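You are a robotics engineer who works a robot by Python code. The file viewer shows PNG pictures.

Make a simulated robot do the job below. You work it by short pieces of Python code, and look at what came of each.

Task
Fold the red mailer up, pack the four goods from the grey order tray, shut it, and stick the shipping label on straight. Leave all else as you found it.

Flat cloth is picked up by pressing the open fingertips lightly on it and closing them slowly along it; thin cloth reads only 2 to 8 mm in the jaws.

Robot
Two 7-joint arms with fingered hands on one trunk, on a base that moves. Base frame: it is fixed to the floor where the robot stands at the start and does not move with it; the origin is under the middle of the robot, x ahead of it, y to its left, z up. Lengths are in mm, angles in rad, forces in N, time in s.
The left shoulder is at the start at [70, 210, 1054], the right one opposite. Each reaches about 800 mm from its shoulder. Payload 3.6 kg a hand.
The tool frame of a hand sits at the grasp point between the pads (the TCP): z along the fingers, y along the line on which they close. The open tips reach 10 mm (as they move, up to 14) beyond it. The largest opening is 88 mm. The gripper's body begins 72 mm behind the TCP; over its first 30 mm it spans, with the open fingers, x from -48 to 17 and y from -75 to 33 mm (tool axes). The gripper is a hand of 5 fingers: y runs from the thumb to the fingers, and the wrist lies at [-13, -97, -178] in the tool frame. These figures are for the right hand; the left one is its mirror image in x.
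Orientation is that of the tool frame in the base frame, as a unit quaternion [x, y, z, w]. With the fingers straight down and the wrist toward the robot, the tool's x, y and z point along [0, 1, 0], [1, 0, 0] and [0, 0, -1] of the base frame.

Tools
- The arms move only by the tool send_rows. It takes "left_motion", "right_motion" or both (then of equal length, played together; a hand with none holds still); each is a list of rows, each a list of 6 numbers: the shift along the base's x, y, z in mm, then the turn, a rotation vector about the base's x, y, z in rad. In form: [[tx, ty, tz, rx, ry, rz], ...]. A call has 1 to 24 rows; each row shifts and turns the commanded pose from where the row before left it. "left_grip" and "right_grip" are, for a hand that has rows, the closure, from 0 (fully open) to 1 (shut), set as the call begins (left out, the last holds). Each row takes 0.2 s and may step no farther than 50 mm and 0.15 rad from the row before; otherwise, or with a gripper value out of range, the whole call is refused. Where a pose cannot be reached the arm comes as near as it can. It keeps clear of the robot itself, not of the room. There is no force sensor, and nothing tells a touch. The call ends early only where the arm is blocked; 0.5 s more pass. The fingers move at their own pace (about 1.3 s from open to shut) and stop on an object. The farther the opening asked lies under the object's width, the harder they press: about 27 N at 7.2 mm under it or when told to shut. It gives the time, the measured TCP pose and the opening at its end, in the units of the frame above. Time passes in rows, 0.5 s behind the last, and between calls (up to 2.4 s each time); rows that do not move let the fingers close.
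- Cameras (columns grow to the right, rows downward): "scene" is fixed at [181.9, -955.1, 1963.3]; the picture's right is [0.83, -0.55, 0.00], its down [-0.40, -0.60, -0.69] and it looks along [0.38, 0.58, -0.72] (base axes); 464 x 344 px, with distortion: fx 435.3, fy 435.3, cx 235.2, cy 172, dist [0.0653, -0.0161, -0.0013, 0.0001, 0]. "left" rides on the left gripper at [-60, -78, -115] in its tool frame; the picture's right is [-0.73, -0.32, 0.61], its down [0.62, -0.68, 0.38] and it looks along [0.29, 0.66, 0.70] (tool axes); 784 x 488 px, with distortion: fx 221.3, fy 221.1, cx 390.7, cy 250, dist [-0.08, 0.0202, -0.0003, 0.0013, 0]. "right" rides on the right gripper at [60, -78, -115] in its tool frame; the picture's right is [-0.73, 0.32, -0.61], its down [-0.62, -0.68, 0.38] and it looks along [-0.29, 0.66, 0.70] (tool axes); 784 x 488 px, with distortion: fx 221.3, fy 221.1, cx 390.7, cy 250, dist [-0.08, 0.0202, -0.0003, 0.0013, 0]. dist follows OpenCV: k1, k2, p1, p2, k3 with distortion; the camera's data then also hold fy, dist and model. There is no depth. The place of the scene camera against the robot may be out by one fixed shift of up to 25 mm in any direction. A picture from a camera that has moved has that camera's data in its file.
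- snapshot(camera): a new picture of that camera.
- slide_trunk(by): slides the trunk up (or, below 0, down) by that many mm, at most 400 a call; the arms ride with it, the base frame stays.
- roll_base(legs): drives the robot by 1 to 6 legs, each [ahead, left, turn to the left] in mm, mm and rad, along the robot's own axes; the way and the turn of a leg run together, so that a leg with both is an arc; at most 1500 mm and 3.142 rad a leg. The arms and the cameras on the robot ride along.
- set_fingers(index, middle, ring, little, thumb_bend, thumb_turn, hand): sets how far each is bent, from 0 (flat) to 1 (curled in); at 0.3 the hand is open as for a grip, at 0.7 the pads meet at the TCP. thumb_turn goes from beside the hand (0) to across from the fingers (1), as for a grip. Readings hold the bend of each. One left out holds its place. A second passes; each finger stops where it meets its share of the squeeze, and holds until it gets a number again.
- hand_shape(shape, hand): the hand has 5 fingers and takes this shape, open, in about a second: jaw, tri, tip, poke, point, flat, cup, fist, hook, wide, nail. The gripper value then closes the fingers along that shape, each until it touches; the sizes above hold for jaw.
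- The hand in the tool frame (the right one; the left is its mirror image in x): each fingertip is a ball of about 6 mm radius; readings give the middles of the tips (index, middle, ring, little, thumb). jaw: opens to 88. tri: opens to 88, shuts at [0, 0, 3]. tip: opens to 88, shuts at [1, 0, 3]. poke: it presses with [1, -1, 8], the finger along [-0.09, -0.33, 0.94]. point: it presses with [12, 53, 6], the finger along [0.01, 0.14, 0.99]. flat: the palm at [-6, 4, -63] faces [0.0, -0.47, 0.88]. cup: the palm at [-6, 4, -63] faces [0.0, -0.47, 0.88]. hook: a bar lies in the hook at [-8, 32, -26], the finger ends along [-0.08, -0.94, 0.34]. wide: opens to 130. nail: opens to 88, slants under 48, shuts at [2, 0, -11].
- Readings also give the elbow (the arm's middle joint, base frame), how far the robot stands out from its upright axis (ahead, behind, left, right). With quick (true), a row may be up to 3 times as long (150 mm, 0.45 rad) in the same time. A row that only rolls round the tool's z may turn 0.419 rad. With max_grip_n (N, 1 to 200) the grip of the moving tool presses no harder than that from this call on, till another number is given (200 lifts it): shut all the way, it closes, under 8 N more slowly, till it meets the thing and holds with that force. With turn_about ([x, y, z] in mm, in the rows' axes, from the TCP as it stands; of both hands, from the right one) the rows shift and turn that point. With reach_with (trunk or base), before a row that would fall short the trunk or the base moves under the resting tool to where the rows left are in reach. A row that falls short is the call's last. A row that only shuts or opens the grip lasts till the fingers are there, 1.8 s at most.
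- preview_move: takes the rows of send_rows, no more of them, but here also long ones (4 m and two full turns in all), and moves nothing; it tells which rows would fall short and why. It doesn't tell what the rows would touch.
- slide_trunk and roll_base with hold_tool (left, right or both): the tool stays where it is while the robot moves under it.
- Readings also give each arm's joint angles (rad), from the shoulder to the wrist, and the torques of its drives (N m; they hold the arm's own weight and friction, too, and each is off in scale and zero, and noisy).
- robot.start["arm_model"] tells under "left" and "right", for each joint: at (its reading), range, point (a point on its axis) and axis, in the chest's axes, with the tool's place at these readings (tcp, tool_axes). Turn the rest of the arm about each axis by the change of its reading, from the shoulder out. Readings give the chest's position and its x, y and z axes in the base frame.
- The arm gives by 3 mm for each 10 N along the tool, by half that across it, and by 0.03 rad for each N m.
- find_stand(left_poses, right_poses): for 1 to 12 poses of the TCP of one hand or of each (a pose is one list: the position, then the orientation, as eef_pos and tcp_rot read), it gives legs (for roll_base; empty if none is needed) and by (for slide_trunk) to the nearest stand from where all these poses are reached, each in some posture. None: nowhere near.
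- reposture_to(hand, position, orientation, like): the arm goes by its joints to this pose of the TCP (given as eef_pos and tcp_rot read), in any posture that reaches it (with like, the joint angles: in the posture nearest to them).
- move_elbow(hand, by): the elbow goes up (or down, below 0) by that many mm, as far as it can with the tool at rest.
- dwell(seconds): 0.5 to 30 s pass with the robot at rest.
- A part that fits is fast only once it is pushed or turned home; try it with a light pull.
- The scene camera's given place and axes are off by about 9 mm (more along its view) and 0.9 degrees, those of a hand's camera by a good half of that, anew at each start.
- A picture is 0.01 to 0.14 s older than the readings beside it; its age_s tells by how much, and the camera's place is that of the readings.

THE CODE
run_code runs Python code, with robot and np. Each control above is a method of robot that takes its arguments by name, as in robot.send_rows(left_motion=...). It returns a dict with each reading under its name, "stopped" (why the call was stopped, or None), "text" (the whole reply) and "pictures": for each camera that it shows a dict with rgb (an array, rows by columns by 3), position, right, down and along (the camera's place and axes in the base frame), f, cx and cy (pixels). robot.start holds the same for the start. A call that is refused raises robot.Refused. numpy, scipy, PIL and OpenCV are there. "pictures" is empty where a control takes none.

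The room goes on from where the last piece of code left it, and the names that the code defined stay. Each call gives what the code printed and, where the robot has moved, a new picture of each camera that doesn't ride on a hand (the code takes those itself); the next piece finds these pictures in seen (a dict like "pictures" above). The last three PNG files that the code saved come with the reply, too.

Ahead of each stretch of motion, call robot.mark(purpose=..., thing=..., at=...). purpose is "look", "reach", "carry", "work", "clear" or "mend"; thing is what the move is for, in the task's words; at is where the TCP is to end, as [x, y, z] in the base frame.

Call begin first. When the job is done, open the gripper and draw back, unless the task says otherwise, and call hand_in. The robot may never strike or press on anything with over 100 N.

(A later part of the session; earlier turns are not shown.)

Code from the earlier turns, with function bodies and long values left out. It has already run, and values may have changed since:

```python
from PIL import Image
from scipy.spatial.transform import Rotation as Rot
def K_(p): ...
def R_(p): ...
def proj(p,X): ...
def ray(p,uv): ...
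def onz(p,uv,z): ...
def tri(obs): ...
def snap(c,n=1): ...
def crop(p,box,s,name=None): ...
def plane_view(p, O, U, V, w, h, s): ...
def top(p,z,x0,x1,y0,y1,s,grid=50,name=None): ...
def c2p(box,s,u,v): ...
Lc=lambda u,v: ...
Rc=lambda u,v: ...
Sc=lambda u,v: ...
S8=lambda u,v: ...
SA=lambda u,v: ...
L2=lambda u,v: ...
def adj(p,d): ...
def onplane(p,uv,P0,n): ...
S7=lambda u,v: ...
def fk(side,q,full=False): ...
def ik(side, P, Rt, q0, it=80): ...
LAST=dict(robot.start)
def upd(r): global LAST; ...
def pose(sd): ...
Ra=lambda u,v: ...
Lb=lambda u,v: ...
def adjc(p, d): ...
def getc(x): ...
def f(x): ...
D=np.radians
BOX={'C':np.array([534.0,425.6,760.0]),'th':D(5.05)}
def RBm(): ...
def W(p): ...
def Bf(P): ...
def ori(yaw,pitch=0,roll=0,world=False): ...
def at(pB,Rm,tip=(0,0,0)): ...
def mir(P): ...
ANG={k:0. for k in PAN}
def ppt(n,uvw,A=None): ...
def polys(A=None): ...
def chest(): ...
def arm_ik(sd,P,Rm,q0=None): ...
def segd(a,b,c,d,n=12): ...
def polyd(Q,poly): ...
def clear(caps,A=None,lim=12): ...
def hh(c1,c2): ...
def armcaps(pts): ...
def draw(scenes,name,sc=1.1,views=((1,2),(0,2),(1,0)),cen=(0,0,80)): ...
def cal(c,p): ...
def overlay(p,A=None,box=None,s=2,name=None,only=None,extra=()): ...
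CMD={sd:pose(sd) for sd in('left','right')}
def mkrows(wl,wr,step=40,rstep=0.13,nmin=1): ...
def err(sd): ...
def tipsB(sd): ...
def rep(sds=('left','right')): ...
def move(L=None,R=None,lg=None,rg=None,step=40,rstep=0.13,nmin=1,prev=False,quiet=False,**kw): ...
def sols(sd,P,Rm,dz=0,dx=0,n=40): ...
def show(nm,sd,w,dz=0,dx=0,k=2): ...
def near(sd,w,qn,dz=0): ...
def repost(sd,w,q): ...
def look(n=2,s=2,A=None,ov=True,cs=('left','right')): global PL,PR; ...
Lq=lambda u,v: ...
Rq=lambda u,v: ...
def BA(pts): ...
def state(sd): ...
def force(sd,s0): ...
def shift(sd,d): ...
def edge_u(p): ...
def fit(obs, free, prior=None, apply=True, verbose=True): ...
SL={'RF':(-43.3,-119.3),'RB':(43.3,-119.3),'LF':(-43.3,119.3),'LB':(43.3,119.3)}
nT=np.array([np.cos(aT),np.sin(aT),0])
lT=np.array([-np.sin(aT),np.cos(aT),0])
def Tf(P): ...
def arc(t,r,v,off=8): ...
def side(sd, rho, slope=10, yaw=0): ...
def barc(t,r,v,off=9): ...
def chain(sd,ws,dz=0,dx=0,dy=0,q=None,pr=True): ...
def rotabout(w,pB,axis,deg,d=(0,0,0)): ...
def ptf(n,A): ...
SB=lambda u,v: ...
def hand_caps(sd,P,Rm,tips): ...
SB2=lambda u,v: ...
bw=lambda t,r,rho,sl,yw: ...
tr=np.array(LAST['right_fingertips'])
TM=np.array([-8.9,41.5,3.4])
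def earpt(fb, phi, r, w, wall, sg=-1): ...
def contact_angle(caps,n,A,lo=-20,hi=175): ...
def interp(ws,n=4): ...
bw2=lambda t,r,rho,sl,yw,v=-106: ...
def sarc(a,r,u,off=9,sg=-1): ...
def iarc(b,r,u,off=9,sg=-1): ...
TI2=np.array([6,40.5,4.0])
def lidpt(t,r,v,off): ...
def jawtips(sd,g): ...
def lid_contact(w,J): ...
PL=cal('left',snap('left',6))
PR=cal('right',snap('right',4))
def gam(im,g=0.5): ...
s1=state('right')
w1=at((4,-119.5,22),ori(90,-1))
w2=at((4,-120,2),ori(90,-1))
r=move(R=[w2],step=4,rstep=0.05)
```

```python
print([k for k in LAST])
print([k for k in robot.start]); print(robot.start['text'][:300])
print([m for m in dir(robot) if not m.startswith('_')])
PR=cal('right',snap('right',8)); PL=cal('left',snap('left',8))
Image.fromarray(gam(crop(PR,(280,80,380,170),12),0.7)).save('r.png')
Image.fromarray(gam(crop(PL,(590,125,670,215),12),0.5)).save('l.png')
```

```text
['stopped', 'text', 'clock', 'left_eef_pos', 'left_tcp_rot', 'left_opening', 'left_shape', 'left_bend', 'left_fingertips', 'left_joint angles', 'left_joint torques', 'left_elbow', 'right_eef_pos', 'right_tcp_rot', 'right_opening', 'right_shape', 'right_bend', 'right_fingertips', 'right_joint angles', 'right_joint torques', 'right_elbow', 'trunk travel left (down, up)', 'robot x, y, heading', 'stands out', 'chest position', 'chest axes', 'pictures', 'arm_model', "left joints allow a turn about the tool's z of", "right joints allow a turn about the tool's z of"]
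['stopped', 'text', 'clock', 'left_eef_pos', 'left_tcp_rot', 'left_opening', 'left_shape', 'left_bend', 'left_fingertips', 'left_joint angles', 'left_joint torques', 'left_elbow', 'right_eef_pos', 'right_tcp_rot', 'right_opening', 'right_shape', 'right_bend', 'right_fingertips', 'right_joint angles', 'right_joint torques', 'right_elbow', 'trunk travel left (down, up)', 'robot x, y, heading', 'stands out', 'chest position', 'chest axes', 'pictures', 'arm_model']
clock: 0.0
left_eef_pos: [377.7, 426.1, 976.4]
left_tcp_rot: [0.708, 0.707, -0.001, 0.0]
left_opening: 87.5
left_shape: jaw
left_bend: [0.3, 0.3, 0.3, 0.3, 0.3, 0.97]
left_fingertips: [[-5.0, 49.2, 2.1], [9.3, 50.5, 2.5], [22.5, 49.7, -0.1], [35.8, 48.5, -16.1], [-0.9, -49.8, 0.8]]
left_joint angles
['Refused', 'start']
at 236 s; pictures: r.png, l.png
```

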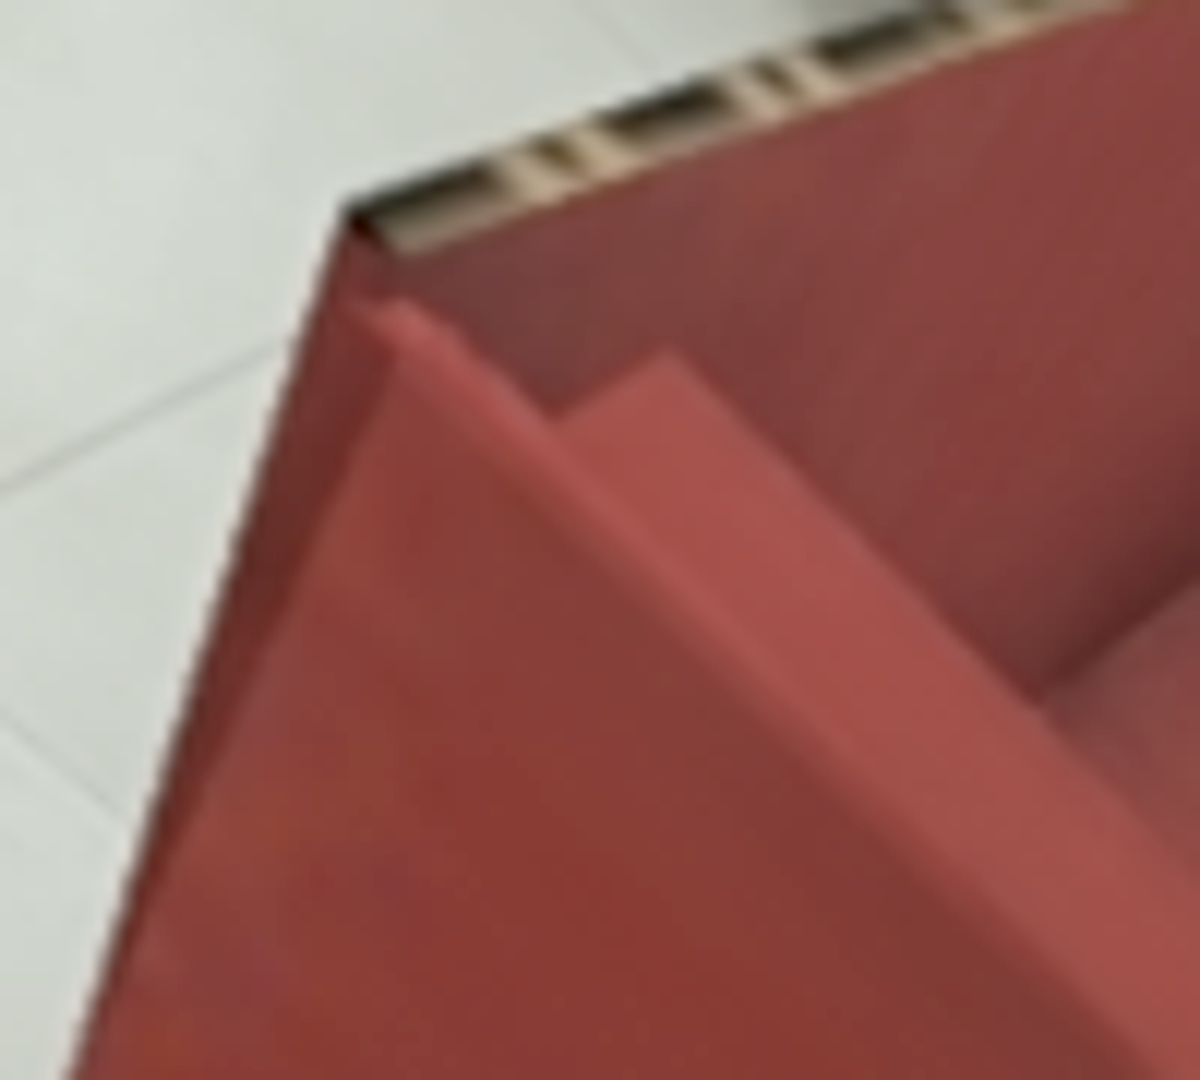

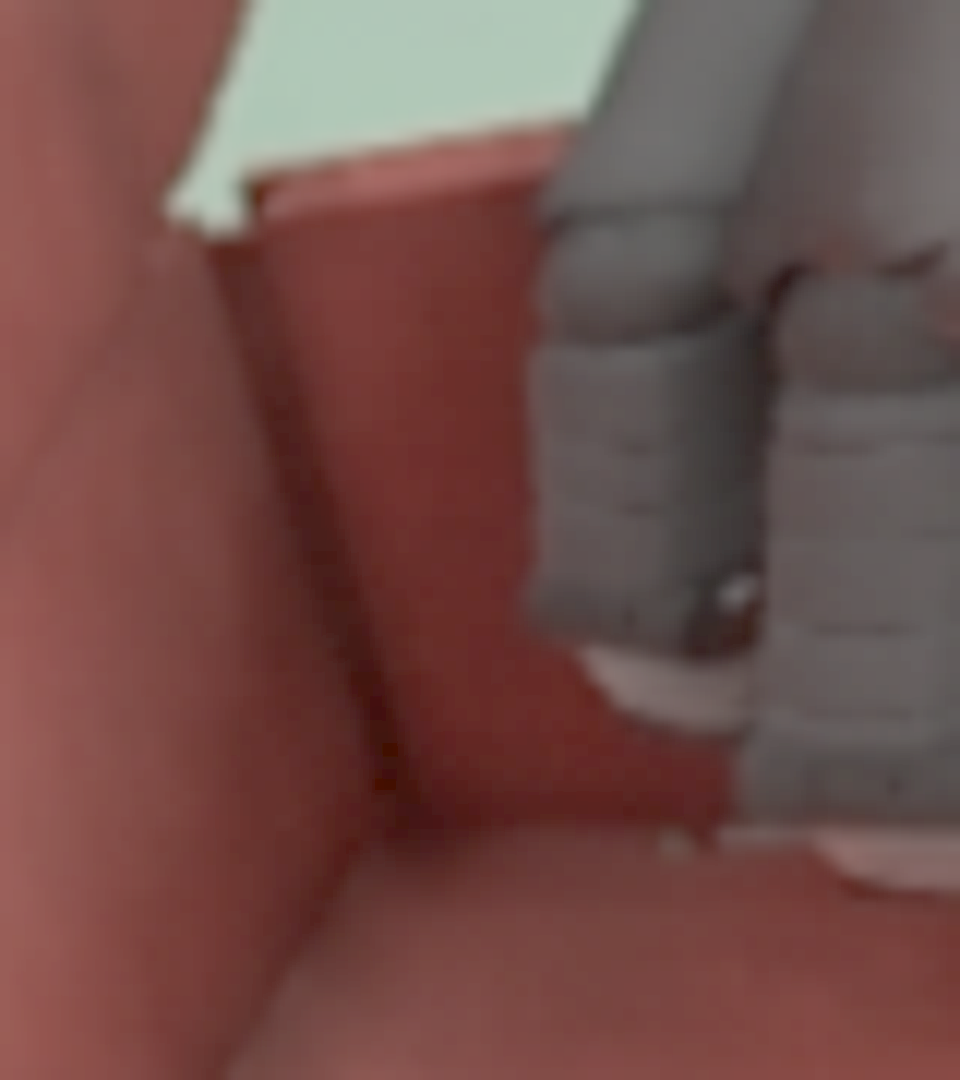

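```python
bx=(280,80,380,170)
a=np.array(c2p(bx,12,552,420)); b=np.array(c2p(bx,12,668,348))
obs=[(PR,c2p((160,60,560,400),3,332,457),'outR',(-82,-124.5,-3)),(PR,c2p((160,60,560,400),3,848,868),'outR',(82,-124.5,-3)),(PR,c2p((160,60,560,400),3,774,222),'base',SL['LF']),(PR,c2p((160,60,560,400),3,891,355),'base',SL['LB']),(PL,c2p((560,110,784,240),6,517,511),'base',(43.3+17,-119.3))]
fit(obs,['x','y','th'])
for nm,p in(('a',a),('b',b),('wall top outer',c2p(bx,12,342,208)),('wall top inner',c2p(bx,12,402,257)),('outer top inner corner',c2p(bx,12,412,302))):
    for u in ((-78,-76) if nm in 'ab' else (-84,-87,-90) if 'wall' in nm else (-82,)):
        print(nm,u,Bf(onplane(PR,p,W((u,0,0)),RBm()[:,0])).round(1))
print(Bf(PR['position']))
```

```text
{'x': 376.8, 'y': 423.0, 'th': 9.0} res [0.5 0.3 0.9 0.8 3.2]
a -78 [[ -78.  -127.6   78.8]]
a -76 [[ -76.  -133.2   82.6]]
b -78 [[ -78.  -121.5   79.7]]
b -76 [[ -76.  -127.6   83.4]]
wall top outer -84 [[ -84.  -132.6   82.3]]
wall top outer -87 [[ -87.  -126.1   77.9]]
wall top outer -90 [[ -90.  -119.6   73.5]]
wall top inner -84 [[ -84.  -127.8   79.3]]
wall top inner -87 [[ -87.  -120.9   74.7]]
wall top inner -90 [[ -90.  -114.    70.1]]
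outer top inner corner -82 [[ -82.  -130.6   80.3]]
[ -50.848 -204.213  130.404]
at 236 s; pictures: none, as the robot has not moved
```

```python
print(nT,lT)
TC=np.array([286,644,0.])
def Tw(u,v,z=763): return np.array([*(TC[:2]+nT[:2]*u+lT[:2]*v),z])
print(Tf(Tw(10,-20)), Tf(BOX['C']), Tf(np.array([29.4,326,0])))
MX=np.array([-1,1,1.])
TIL=TI2*MX; TML=TM*MX; trL=tr*MX
def plan_left():
    eb=[(-8,55,44,86,86,10,3),(30,55,44,88,87,10,5),(60,55,44,88,88,10,10),(90,55,44,86,90,10,18),(120,55,44,84,90,10,26),(140,56,44,83,90,10,31),(154,57,44,82,90,10,35)]
    E=[at(earpt(1,p,r,w,wl,1),side('left',rho,sl,yw),TML) for p,r,w,wl,rho,sl,yw in eb]
    M=[at((35,105,44),side('left',90,9,32),TML),at((10,155,44),side('left',90,9,30),TML),at((-55,217,44),side('left',90,9,30),TML),at((-108,222,43),side('left',90,9,32),TML),at((-126,195,42),side('left',90,9,33),TML)]
    ef=[(-10,55,40,87,90,11,33),(20,55,40,88,90,11,31),(55,55,40,88,88,12,26),(90,55,39,86,85,14,17),(120,56,38,84,80,16,8),(140,57,37,82,77,17,2),(153,58,37,81,75,18,0)]
    F=[at(earpt(-1,p,r,w,wl,1),side('left',rho,sl,yw),TML) for p,r,w,wl,rho,sl,yw in ef]
    O=[at((-42,108,39),side('left',78,16,2),TML),at((-25,160,42),side('left',82,13,8),TML),at((-45,300,58),side('left',95,10,20),TIL),at((-68,320,25),side('left',95,9,26),TIL),at((-64,312,-22),side('left',95,8,28),TIL),at((-59,268,-22),side('left',95,8,28),TIL)]
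    lf=[(4,143,-59,98,8,28),(18,143,-57,106,9,25),(36,143,-46,125,10,17),(54,143,-34,148,12,9),(72,143,-22,168,15,4),(90,143,-12,180,18,0)]
    Lf=[at(sarc(a,r,u,9,1),side('left',rho,sl,yw),TIL) for a,r,u,rho,sl,yw in lf]
    V=[at(iarc(b,r,-10,9,1),ori(-90,p),TIL) for b,r,p in [(20,54,30),(56,54,24),(80,54,17)]]+[at((0,107,66),ori(-90,12)),at((0,121,30),ori(-90,0))]
    return E,M,F,O,Lf,V
save=(BOX['C'].copy(),BOX['th'])
for dv,tu,thr in((80,65,7),(0,70,7)):
    BOX['C'][:]=Tw(tu,-257+dv); BOX['th']=D(12.1+thr); print('----',dv,tu,thr)
    ws=sum(plan_left(),[]); o=chain('left',ws,pr=False); print([round(x[3],2) for x in o],max(x[1] for x in o))
    chain('left',[ws[0],ws[11],ws[24],ws[-1]])
    chain('right',[at((0,-121,38),ori(90,0)),at((-8,-14,-9),ori(12,3),(0,0,9))])
BOX['C'][:],BOX['th']=save
```

```text
[0.978 0.21  0.   ] [-0.21   0.978  0.   ]
[[ 10.2 -20. ]] [[  42.6 -235.2]] [[-317.4 -257.1]]
---- 80 65 7
[np.float64(0.0), np.float64(0.0), np.float64(0.01), np.float64(0.01), np.float64(0.0), np.float64(0.0), np.float64(0.0), np.float64(0.0), np.float64(0.0), np.float64(0.0), np.float64(0.0), np.float64(0.02), np.float64(0.05), np.float64(0.05), np.float64(0.08), np.float64(0.17), np.float64(0.28), np.float64(0.36), np.float64(0.4), np.float64(0.31), np.float64(0.18), np.float64(0.02), np.float64(0.0), np.float64(0.0), np.float64(0.02), np.float64(0.0), np.float64(0.0), np.float64(0.09), np.float64(0.17), np.float64(0.22), np.float64(0.27), np.float64(0.37), np.float64(0.46), np.float64(0.5), np.float64(0.49), np.float64(0.44)] 11.188200565507787
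[ 0.6   0.88 -1.17  0.81  2.86 -1.41 -0.59] err 4.6 0.017 mg 0.0 elb [-118.  169.] 1034.0 wr [100. 228.] 848.0
[-1.    0.81  0.07  1.74  2.86 -0.93 -0.95] err 0.0 0.0 mg 0.01 elb [-411.  174.] 1067.0 wr [-230.  173.] 837.0
[-0.34  0.79 -0.22  0.93  2.74 -1.39 -0.97] err 0.1 0.0 mg 0.03 elb [-297.  163.] 988.0 wr [-156.  269.] 754.0
[ 0.23  1.01 -0.7   1.91  1.44 -0.99 -0.98] err 0.0 0.0 mg 0.42 elb [-186.  199.] 1035.0 wr [51. 41.] 971.0
[ 0.46  0.47 -0.83  1.74  1.16 -1.3  -0.91] err 0.0 0.0 mg 0.12 elb [-108. -592.] 961.0 wr [ 104. -392.] 979.0
[-0.06 -0.04 -0.77  1.81 -0.36 -1.16  0.45] err 0.0 0.0 mg 0.25 elb [-248. -439.] 899.0 wr [ -38. -238.] 935.0
---- 0 70 7
[np.float64(0.01), np.float64(0.11), np.float64(0.28), np.float64(0.5), np.float64(0.71), np.float64(0.75), np.float64(0.74), np.float64(0.74), np.float64(0.65), np.float64(0.44), np.float64(0.27), np.float64(0.22), np.float64(0.28), np.float64(0.38), np.float64(0.53), np.float64(0.61), np.float64(0.57), np.float64(0.53), np.float64(0.54), np.float64(0.47), np.float64(0.4), np.float64(0.17), np.float64(0.13), np.float64(0.07), np.float64(0.19), np.float64(0.24), np.float64(0.27), np.float64(0.23), np.float64(0.19), np.float64(0.19), np.float64(0.21), np.float64(0.26), np.float64(0.31), np.float64(0.3), np.float64(0.28), np.float64(0.22)] 0.11857831835049554
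[ 0.27  0.6  -0.33  1.03  2.14 -1.41 -0.26] err 0.0 0.0 mg 0.01 elb [-154.  115.] 964.0 wr [110. 151.] 843.0
[-0.93  0.43  0.15  1.9   2.31 -0.89 -0.62] err 0.0 0.0 mg 0.22 elb [-456.   83.] 1017.0 wr [-225.   93.] 837.0
[-0.48  0.53  0.09  1.24  2.35 -1.25 -0.78] err 0.0 0.0 mg 0.16 elb [-345.  108.] 958.0 wr [-151.  189.] 754.0
[ 0.19  0.7  -0.61  1.94  1.14 -1.19 -0.82] err 0.0 0.0 mg 0.22 elb [-179.  135.] 969.0 wr [ 56. -39.] 971.0
[ 0.43  0.66 -0.75  1.76  1.32 -1.29 -1.06] err 0.1 0.0 mg 0.12 elb [-128. -644.] 982.0 wr [ 109. -472.] 979.0
[-0.1   0.15 -0.66  1.97 -0.18 -1.14  0.38] err 0.0 0.0 mg 0.27 elb [-260. -500.] 899.0 wr [ -33. -318.] 935.0
at 236 s; pictures: none, as the robot has not moved
```

```python
wR=at((2,-122,40),ori(90,0))
la=shift('left',(22,0,0)); lb=shift('left',(34,6,48))
robot.mark(purpose='clear',thing='red mailer right wall',at=wR[0].round().tolist())
move(R=[at((4,-122,12),ori(90,0)),wR],L=[la,lb],rg=0.62,step=12,max_grip_n=200)
ANG.update(back=84,lid=-5)
look(n=4); print(tipsB('right'),tipsB('left'))
Image.fromarray(gam(overlay(PL,box=(560,130,784,300),s=6,only=[]),0.55)).save('l2.png')
```

```text
left B [111.2 147.9 240.2] err [ 1.3 -0.6 -0.5] [0.1 0.2 0. ] open 62.3 q [0.351, 0.817, -0.335, 2.311, 0.745, -1.218, 0.358]
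right B [   0.3 -121.9   40.9] err [-1.7  0.1  0.9] [ 0.1 -0.2  0. ] open 33.5 q [0.25, 0.71, -0.719, 2.019, 1.121, -1.187, -0.752]
[[  -4.2  -99.9   37.1]
 [   9.7  -99.6   38.6]
 [  22.3  -98.4   40.1]
 [  35.7  -97.8   51. ]
 [   0.  -144.7   38.7]] [[141.8 128.  248.2]
 [147.9 141.2 247.5]
 [153.4 154.2 251.3]
 [156.2 166.9 262.4]
 [ 79.7 162.2 226.8]]
at 239 s; pictures: scene, l.png, r.png, l2.png
```

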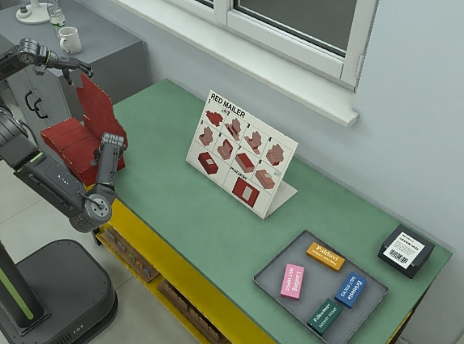

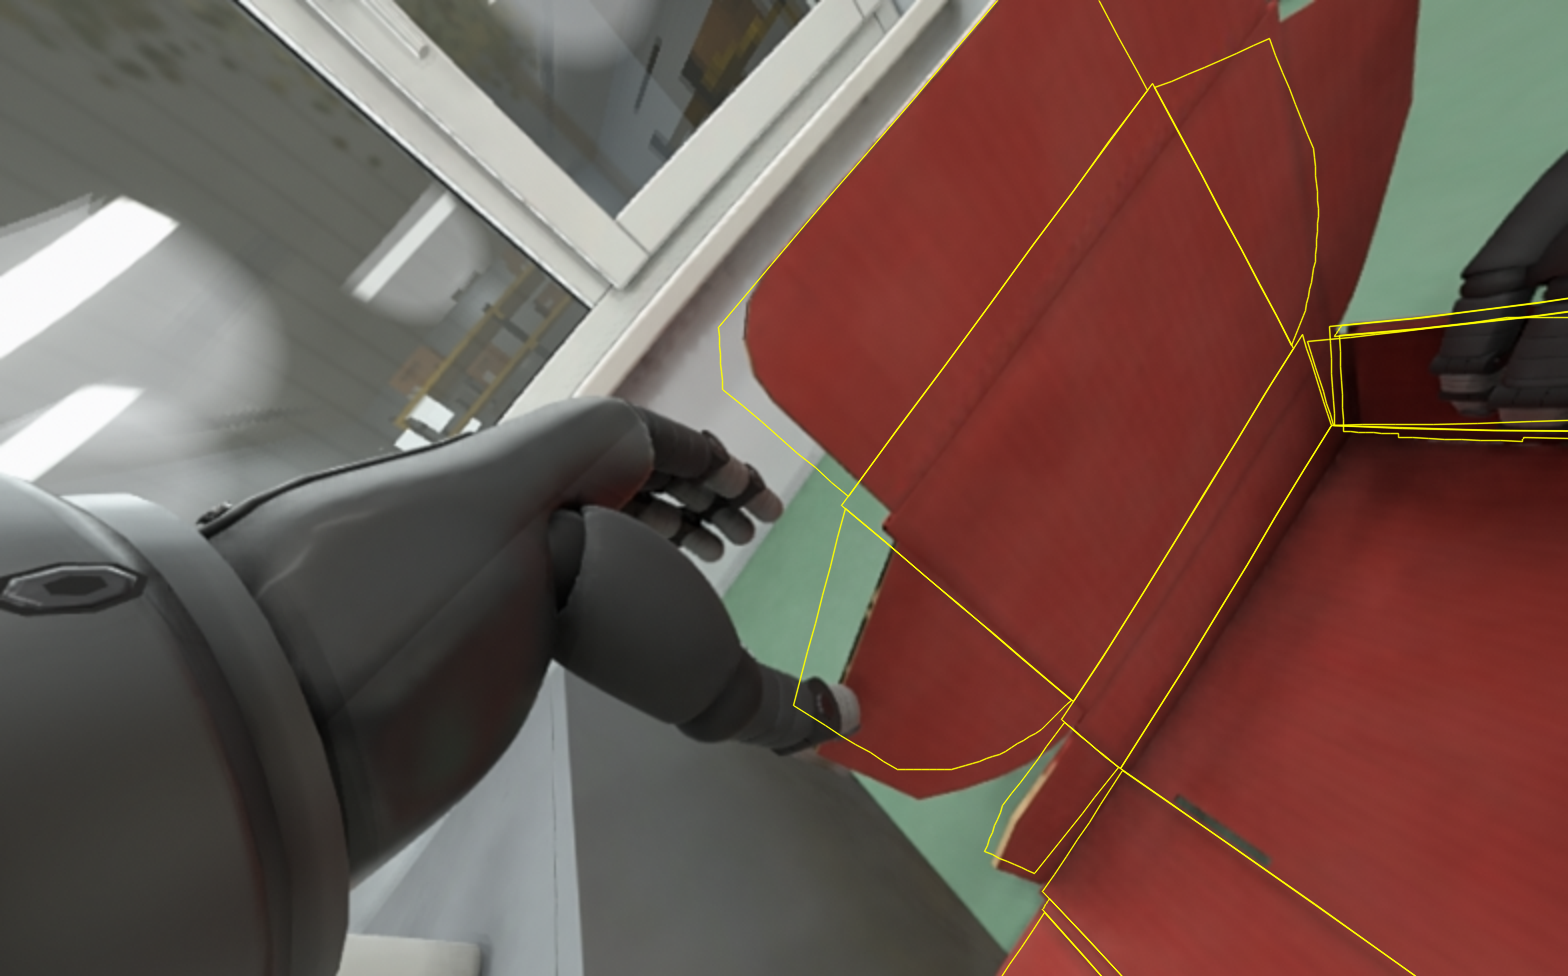

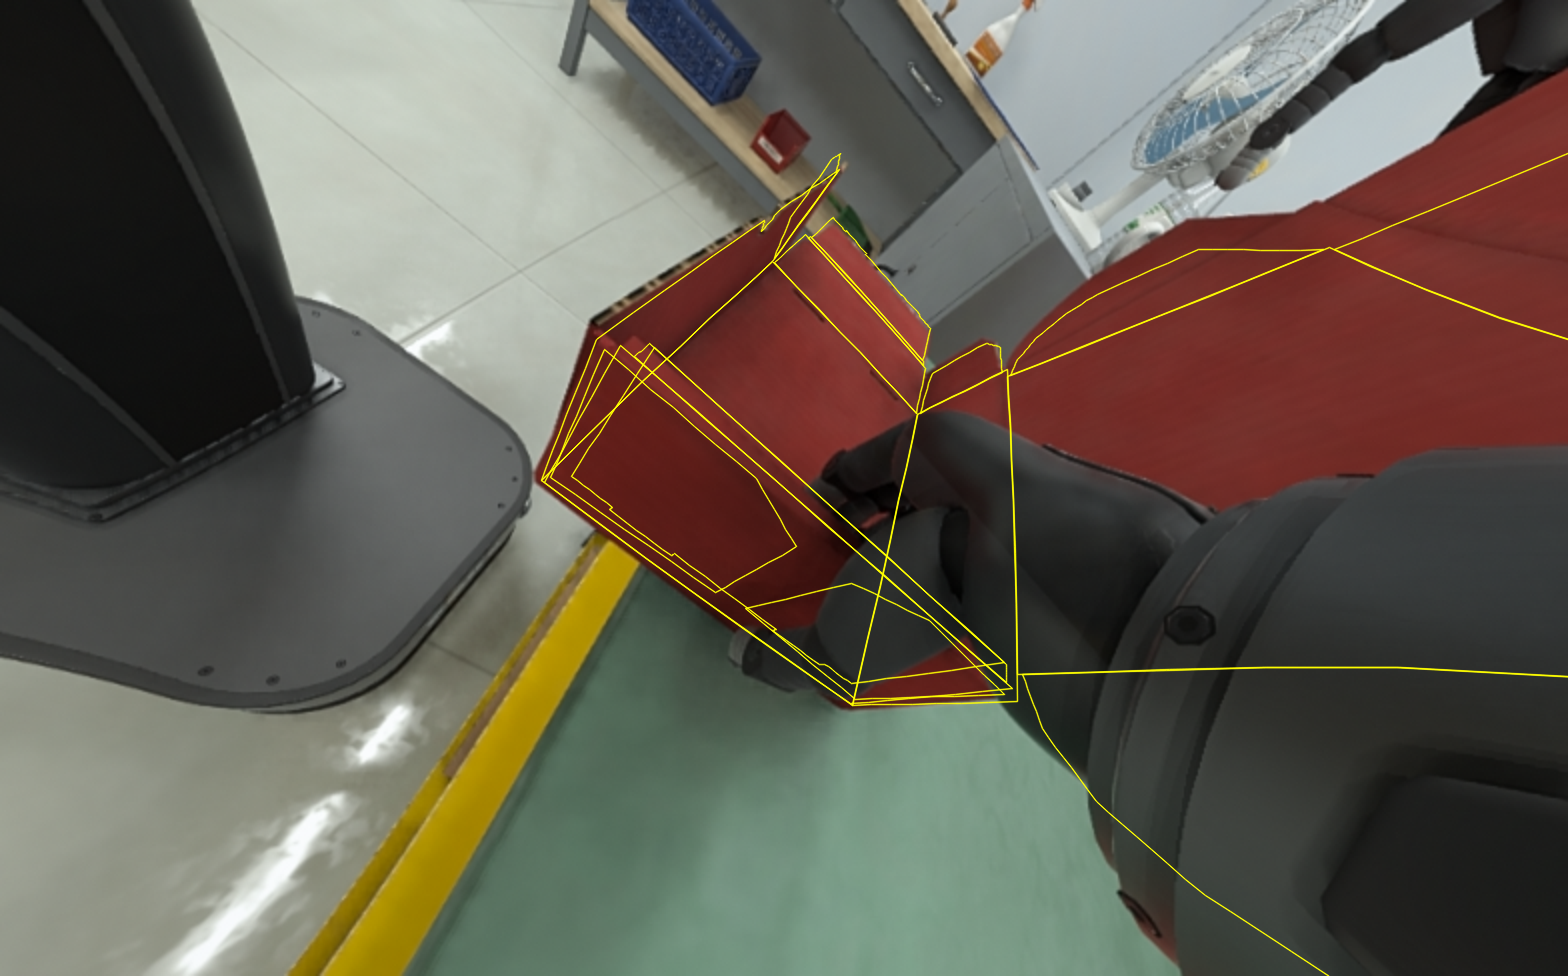

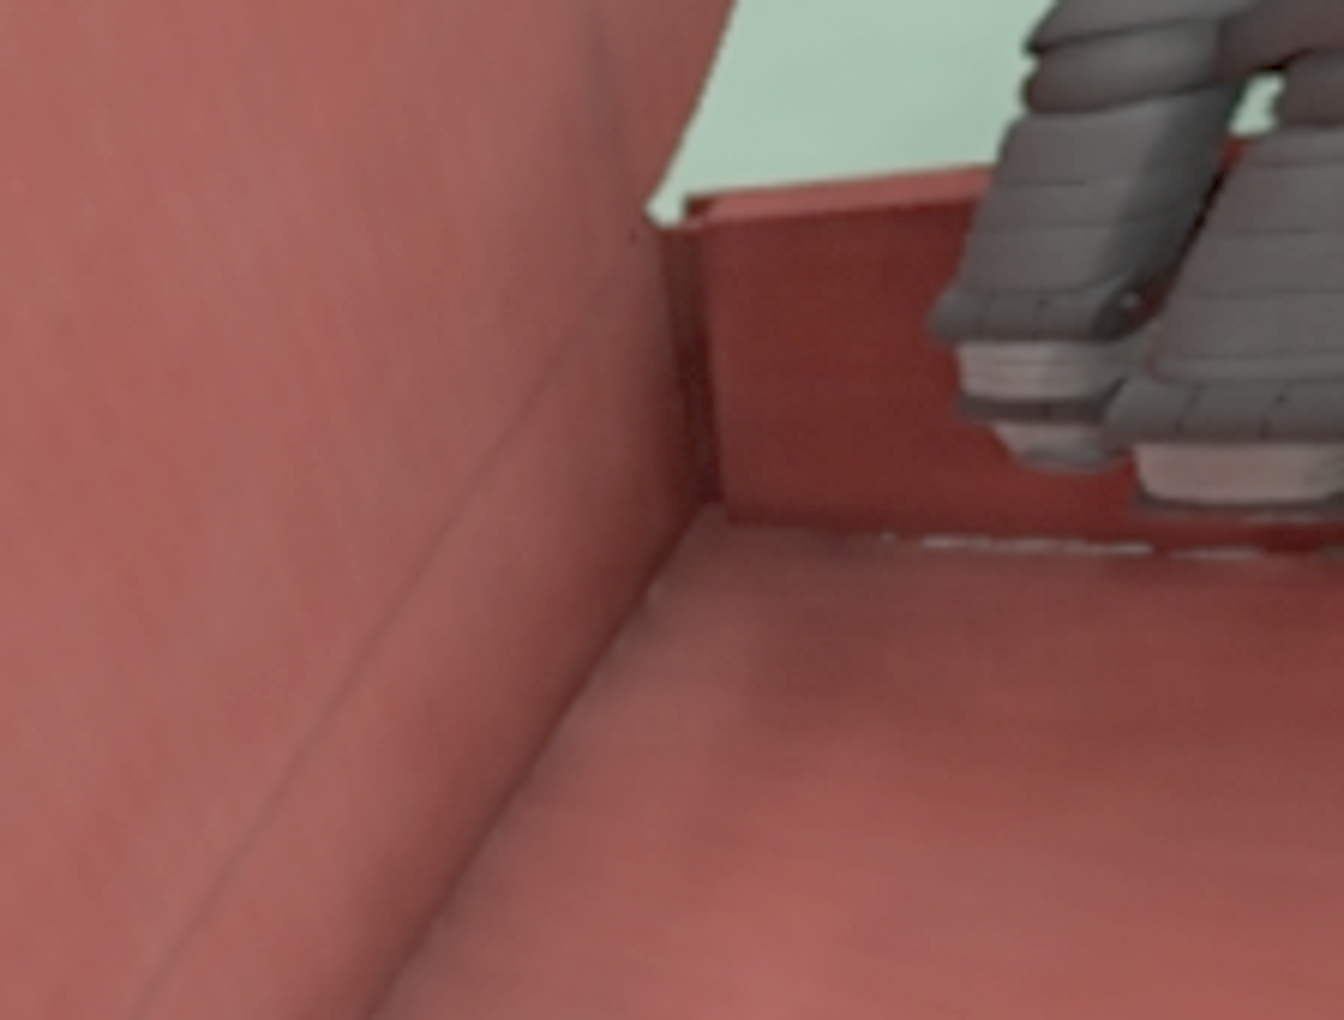

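```python
ANG.update(back=90,lid=-4)
wR=at((1,-121.5,40),ori(90,0))
robot.mark(purpose='reach',thing='red mailer right wall',at=wR[0].round().tolist())
move(R=[wR],rg=1.0,nmin=3,max_grip_n=27)
print(tipsB('right'))
robot.mark(purpose='carry',thing='red mailer',at=(wR[0]+lT*(-625)+nT*27).round().tolist())
move(R=[shift('right',(22,0,3))],L=[shift('left',(22,15,0))],step=10)
Pb=pose('right'); Cb=(BOX['C']+RBm()@[22,0,0],BOX['th'])
print(LAST['robot x, y, heading'])
r=upd(robot.roll_base(legs=[[5,-588,0.007]])); print(r['stopped'],LAST['robot x, y, heading'],Tf(np.r_[LAST['robot x, y, heading'][:2],0]))
for sd in('left','right'): CMD[sd]=pose(sd)
Pa=pose('right'); Q=Pa[1]@Pb[1].T; dth=np.arctan2(Q[1,0],Q[0,0])
BOX['C'][:2]=(Pa[0]+Rot.from_rotvec([0,0,dth]).apply(Cb[0]-Pb[0]))[:2]; BOX['th']=Cb[1]+dth
print(Tf(BOX['C']),np.degrees(BOX['th']))
look()
```

```text
right B [   0.5 -121.2   40. ] err [-0.5  0.3 -0. ] [ 0.1 -0.2  0.2] open 3.4 q [0.25, 0.709, -0.721, 2.019, 1.119, -1.185, -0.754]
[[  -3.9 -114.8   37.1]
 [   5.2 -115.5   37.1]
 [  24.  -115.3   41.3]
 [  36.8 -118.6   51.2]
 [  -1.2 -130.3   38.8]]
left B [132.3 165.  242.1] err [0.4 1.5 1.4] [-0.   0.2  0. ] open 62.3 q [0.391, 0.82, -0.333, 2.217, 0.799, -1.18, 0.293]
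right B [  20.9 -122.6   44.5] err [-2.1 -1.1  1.5] [ 0.1 -0.1  0.2] open 3.4 q [0.335, 0.716, -0.766, 1.96, 1.171, -1.171, -0.764]
[29.3, 326.0, 0.204]
None [156.2, -251.9, 0.222] [[-314.7 -848.8]]
[[  71.2 -818.7]] 9.829794780394357
at 246 s; pictures: scene, l.png, r.png
```

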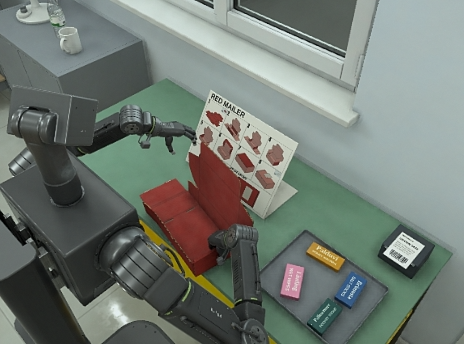

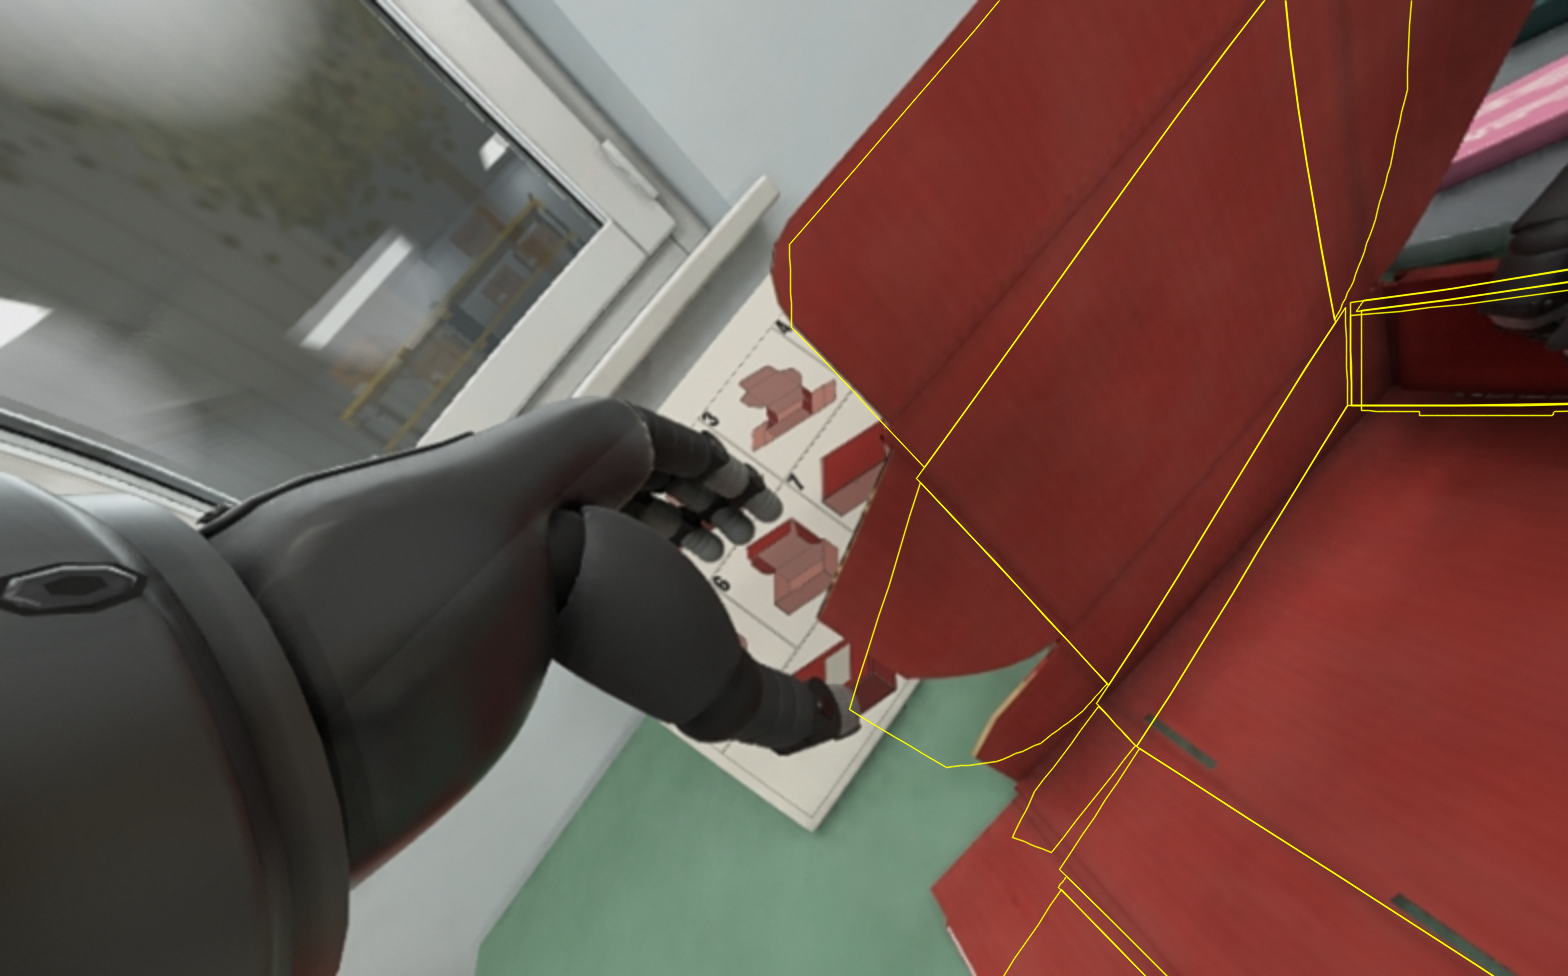

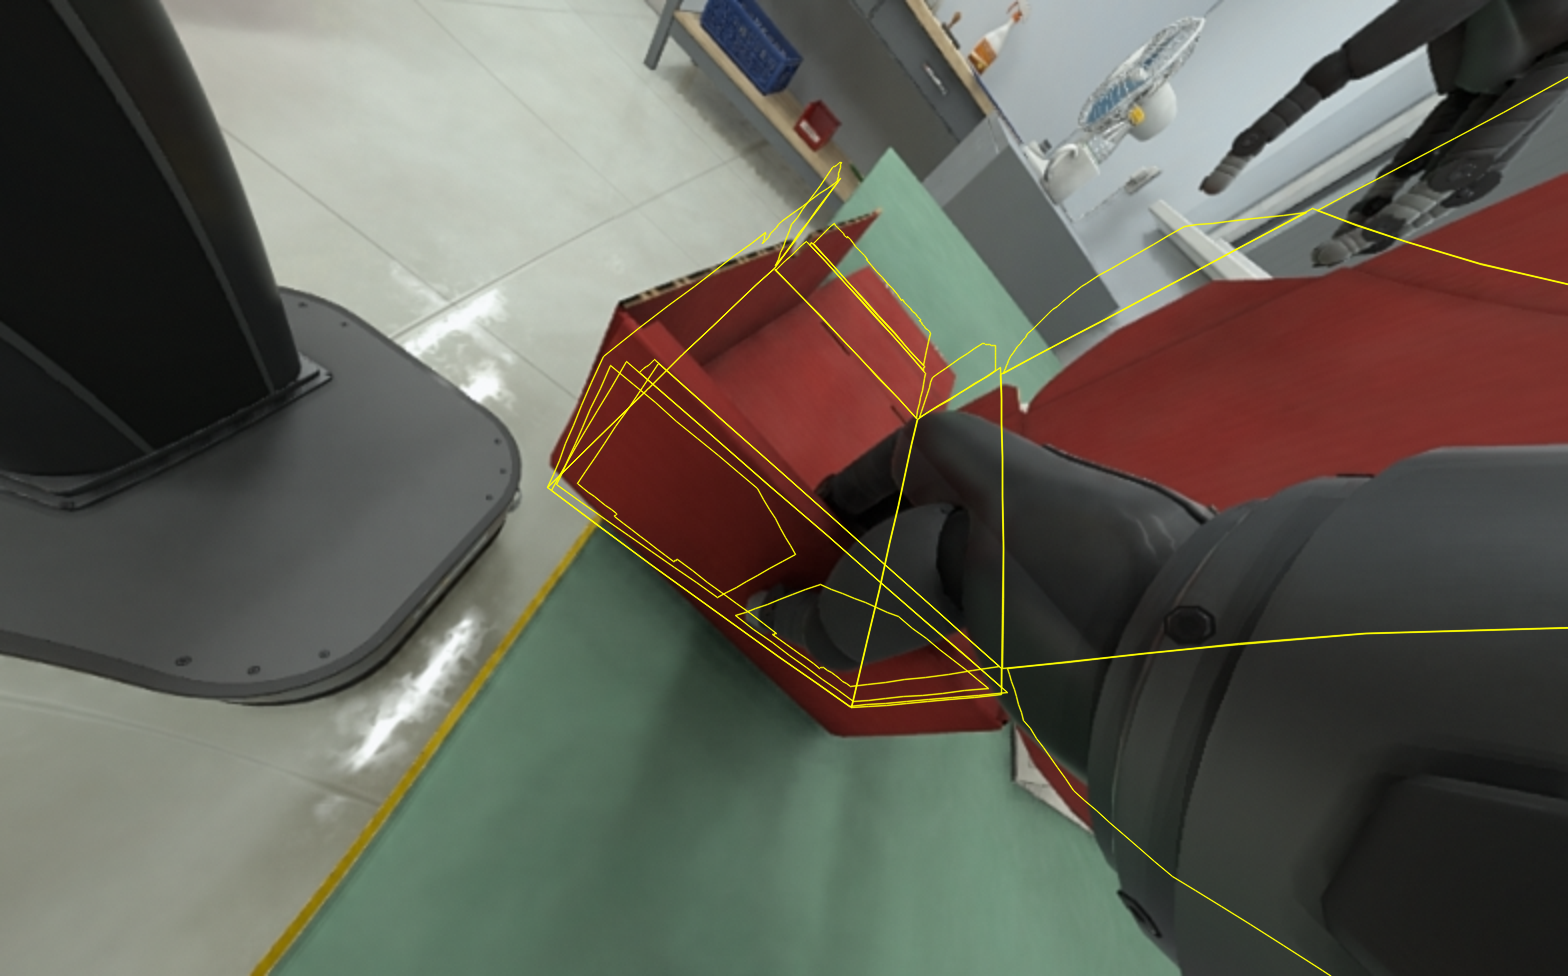

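```python
BOX['th']-=D(8)
obs=[(PL,L2(1180,742),'base',SL['LB']),(PL,L2(930,889),'inL',(76.5,287)),(PL,L2(1013,792),'spL',(78,208)),(PL,L2(1057,645),'lid',(161,114)),(PL,L2(881,425),'lid',(321,114)),(PL,L2(973,757),'eBL',(141,200,-1.5)),
(PR,L2(550,464),'outR',(-82,-124.5,-3)),(PR,L2(838,737),'outR',(82,-124.5,-3)),(PR,L2(836,337),'base',SL['LF']),(PR,L2(866,266),'inL',(-76.5,287)),(PR,L2(955,376),'inL',(76.5,287)),(PR,L2(619,303),'front',(-159,-124.5,-3))]
fit(obs,['x','y','th','back','lid','front','roll','pitch','lift'])
overlay(PL,name='l.png');overlay(PR,name='r.png')
print(tipsB('right'),LAST['right_opening'],LAST['right_bend'],Tf(BOX['C']),Bf(pose('right')[0]),RBm().T@pose('right')[1])
```

```text
{'x': 538.9, 'y': -143.4, 'th': 1.6, 'back': 92.5, 'lid': -9.3, 'front': 89.3, 'roll': -1.3, 'pitch': 0.5, 'lift': 2.6} res [ 3.3  0.9  3.2 11.3  3.3  1.1  1.   1.7  0.4  1.   0.6  0.9]
[[  -0.2 -112.8   40.3]
 [  13.5 -112.6   42.2]
 [  26.9 -111.2   45.5]
 [  39.8 -111.2   54.9]
 [   6.4 -128.7   42.9]] 2.8 [0.69, 0.7, 0.71, 0.72, 0.66, 1.0] [[  82.2 -822.9]] [   4.797 -119.331   44.6  ] [[-0.989 -0.146  0.004]
 [-0.146  0.989 -0.002]
 [-0.004 -0.002 -1.   ]]
at 246 s; pictures: l.png, r.png
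```

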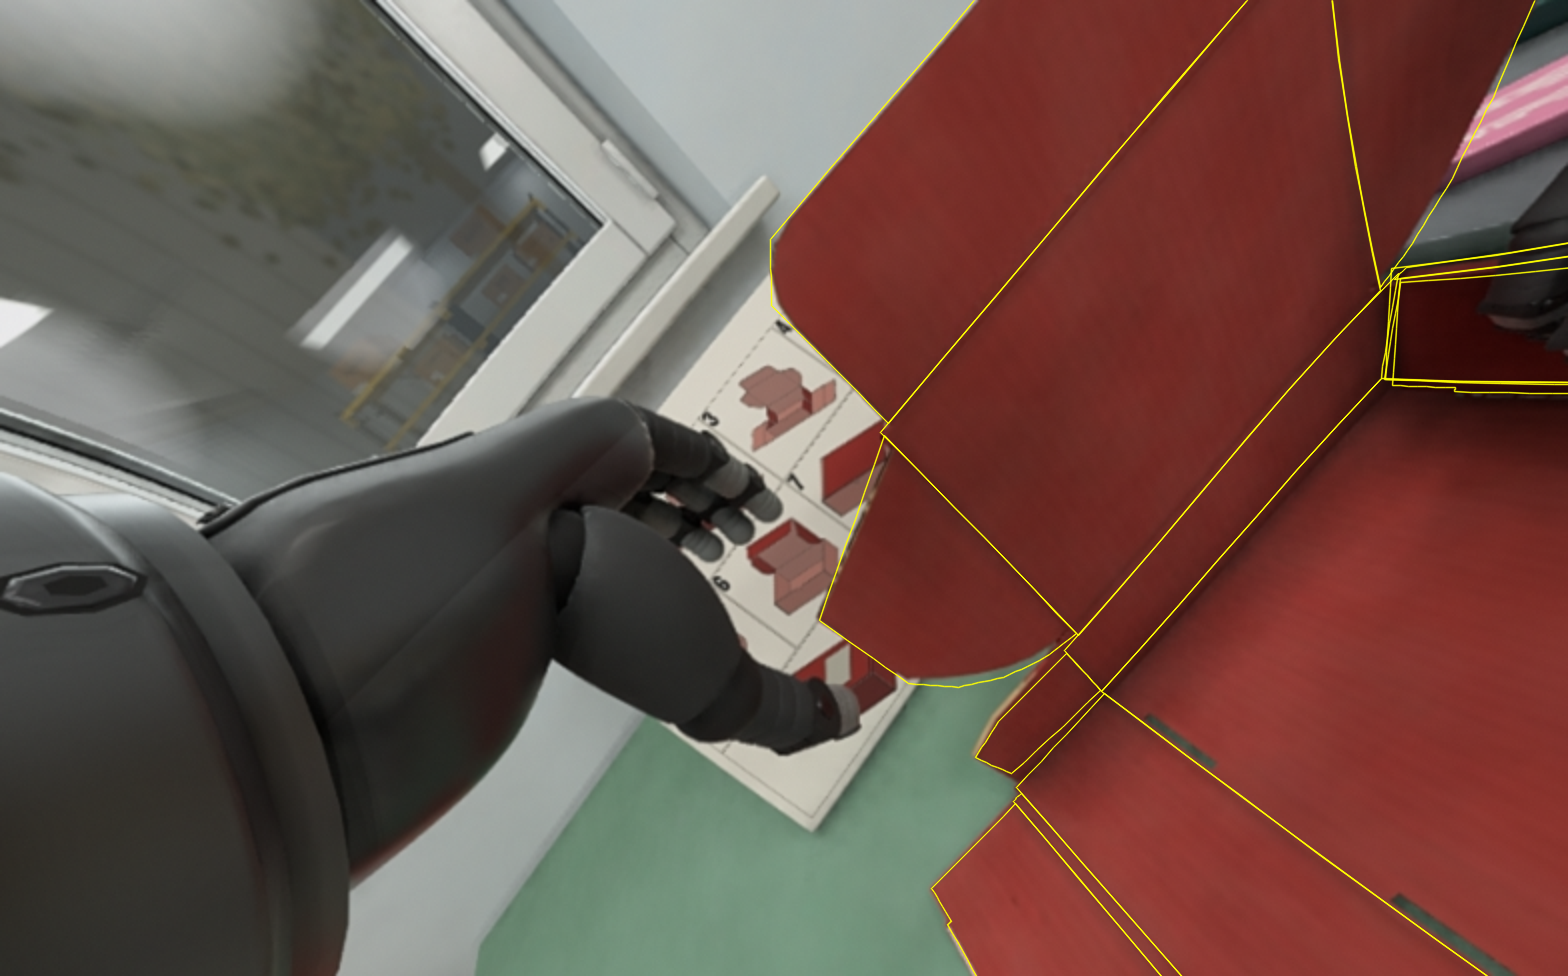

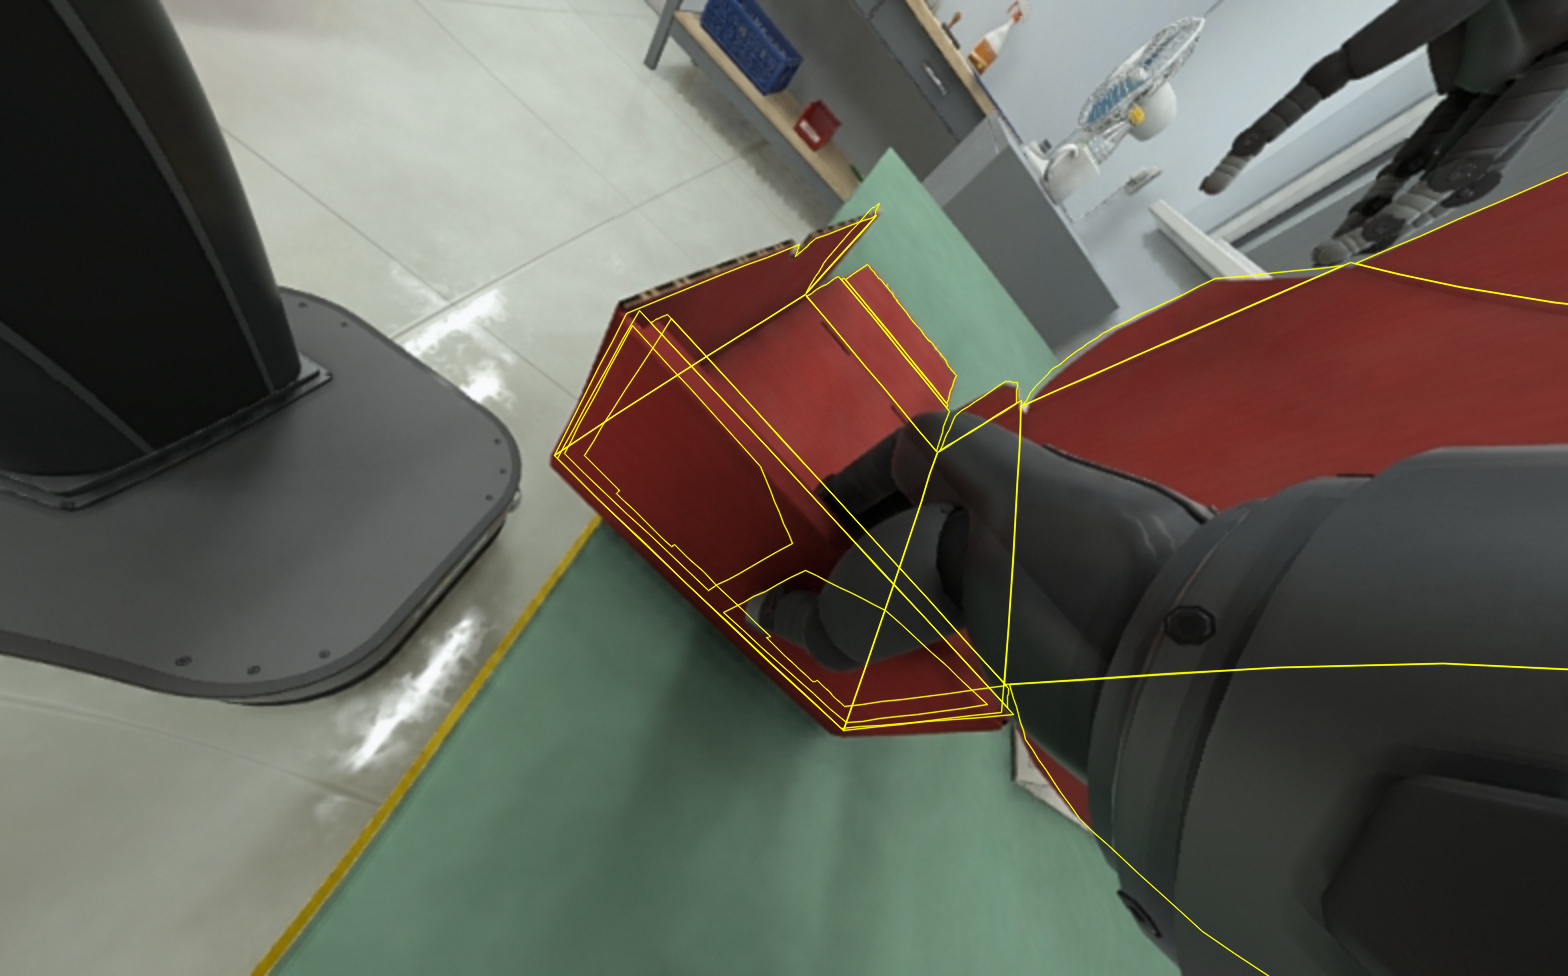

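```python
look(3,2)
SS=cal('scene',snap('scene',4))
overlay(SS,s=3,name='s.png');
rep()
```

```text
left B [ 74.4 181.6 239.9] err [0. 0. 0.] [0. 0. 0.] open 62.3 q [0.393, 0.82, -0.333, 2.215, 0.799, -1.18, 0.291]
right B [   4.8 -119.3   44.6] err [0. 0. 0.] [0. 0. 0.] open 2.8 q [0.335, 0.716, -0.764, 1.96, 1.171, -1.171, -0.763]
at 246 s; pictures: l.png, r.png, s.png
```

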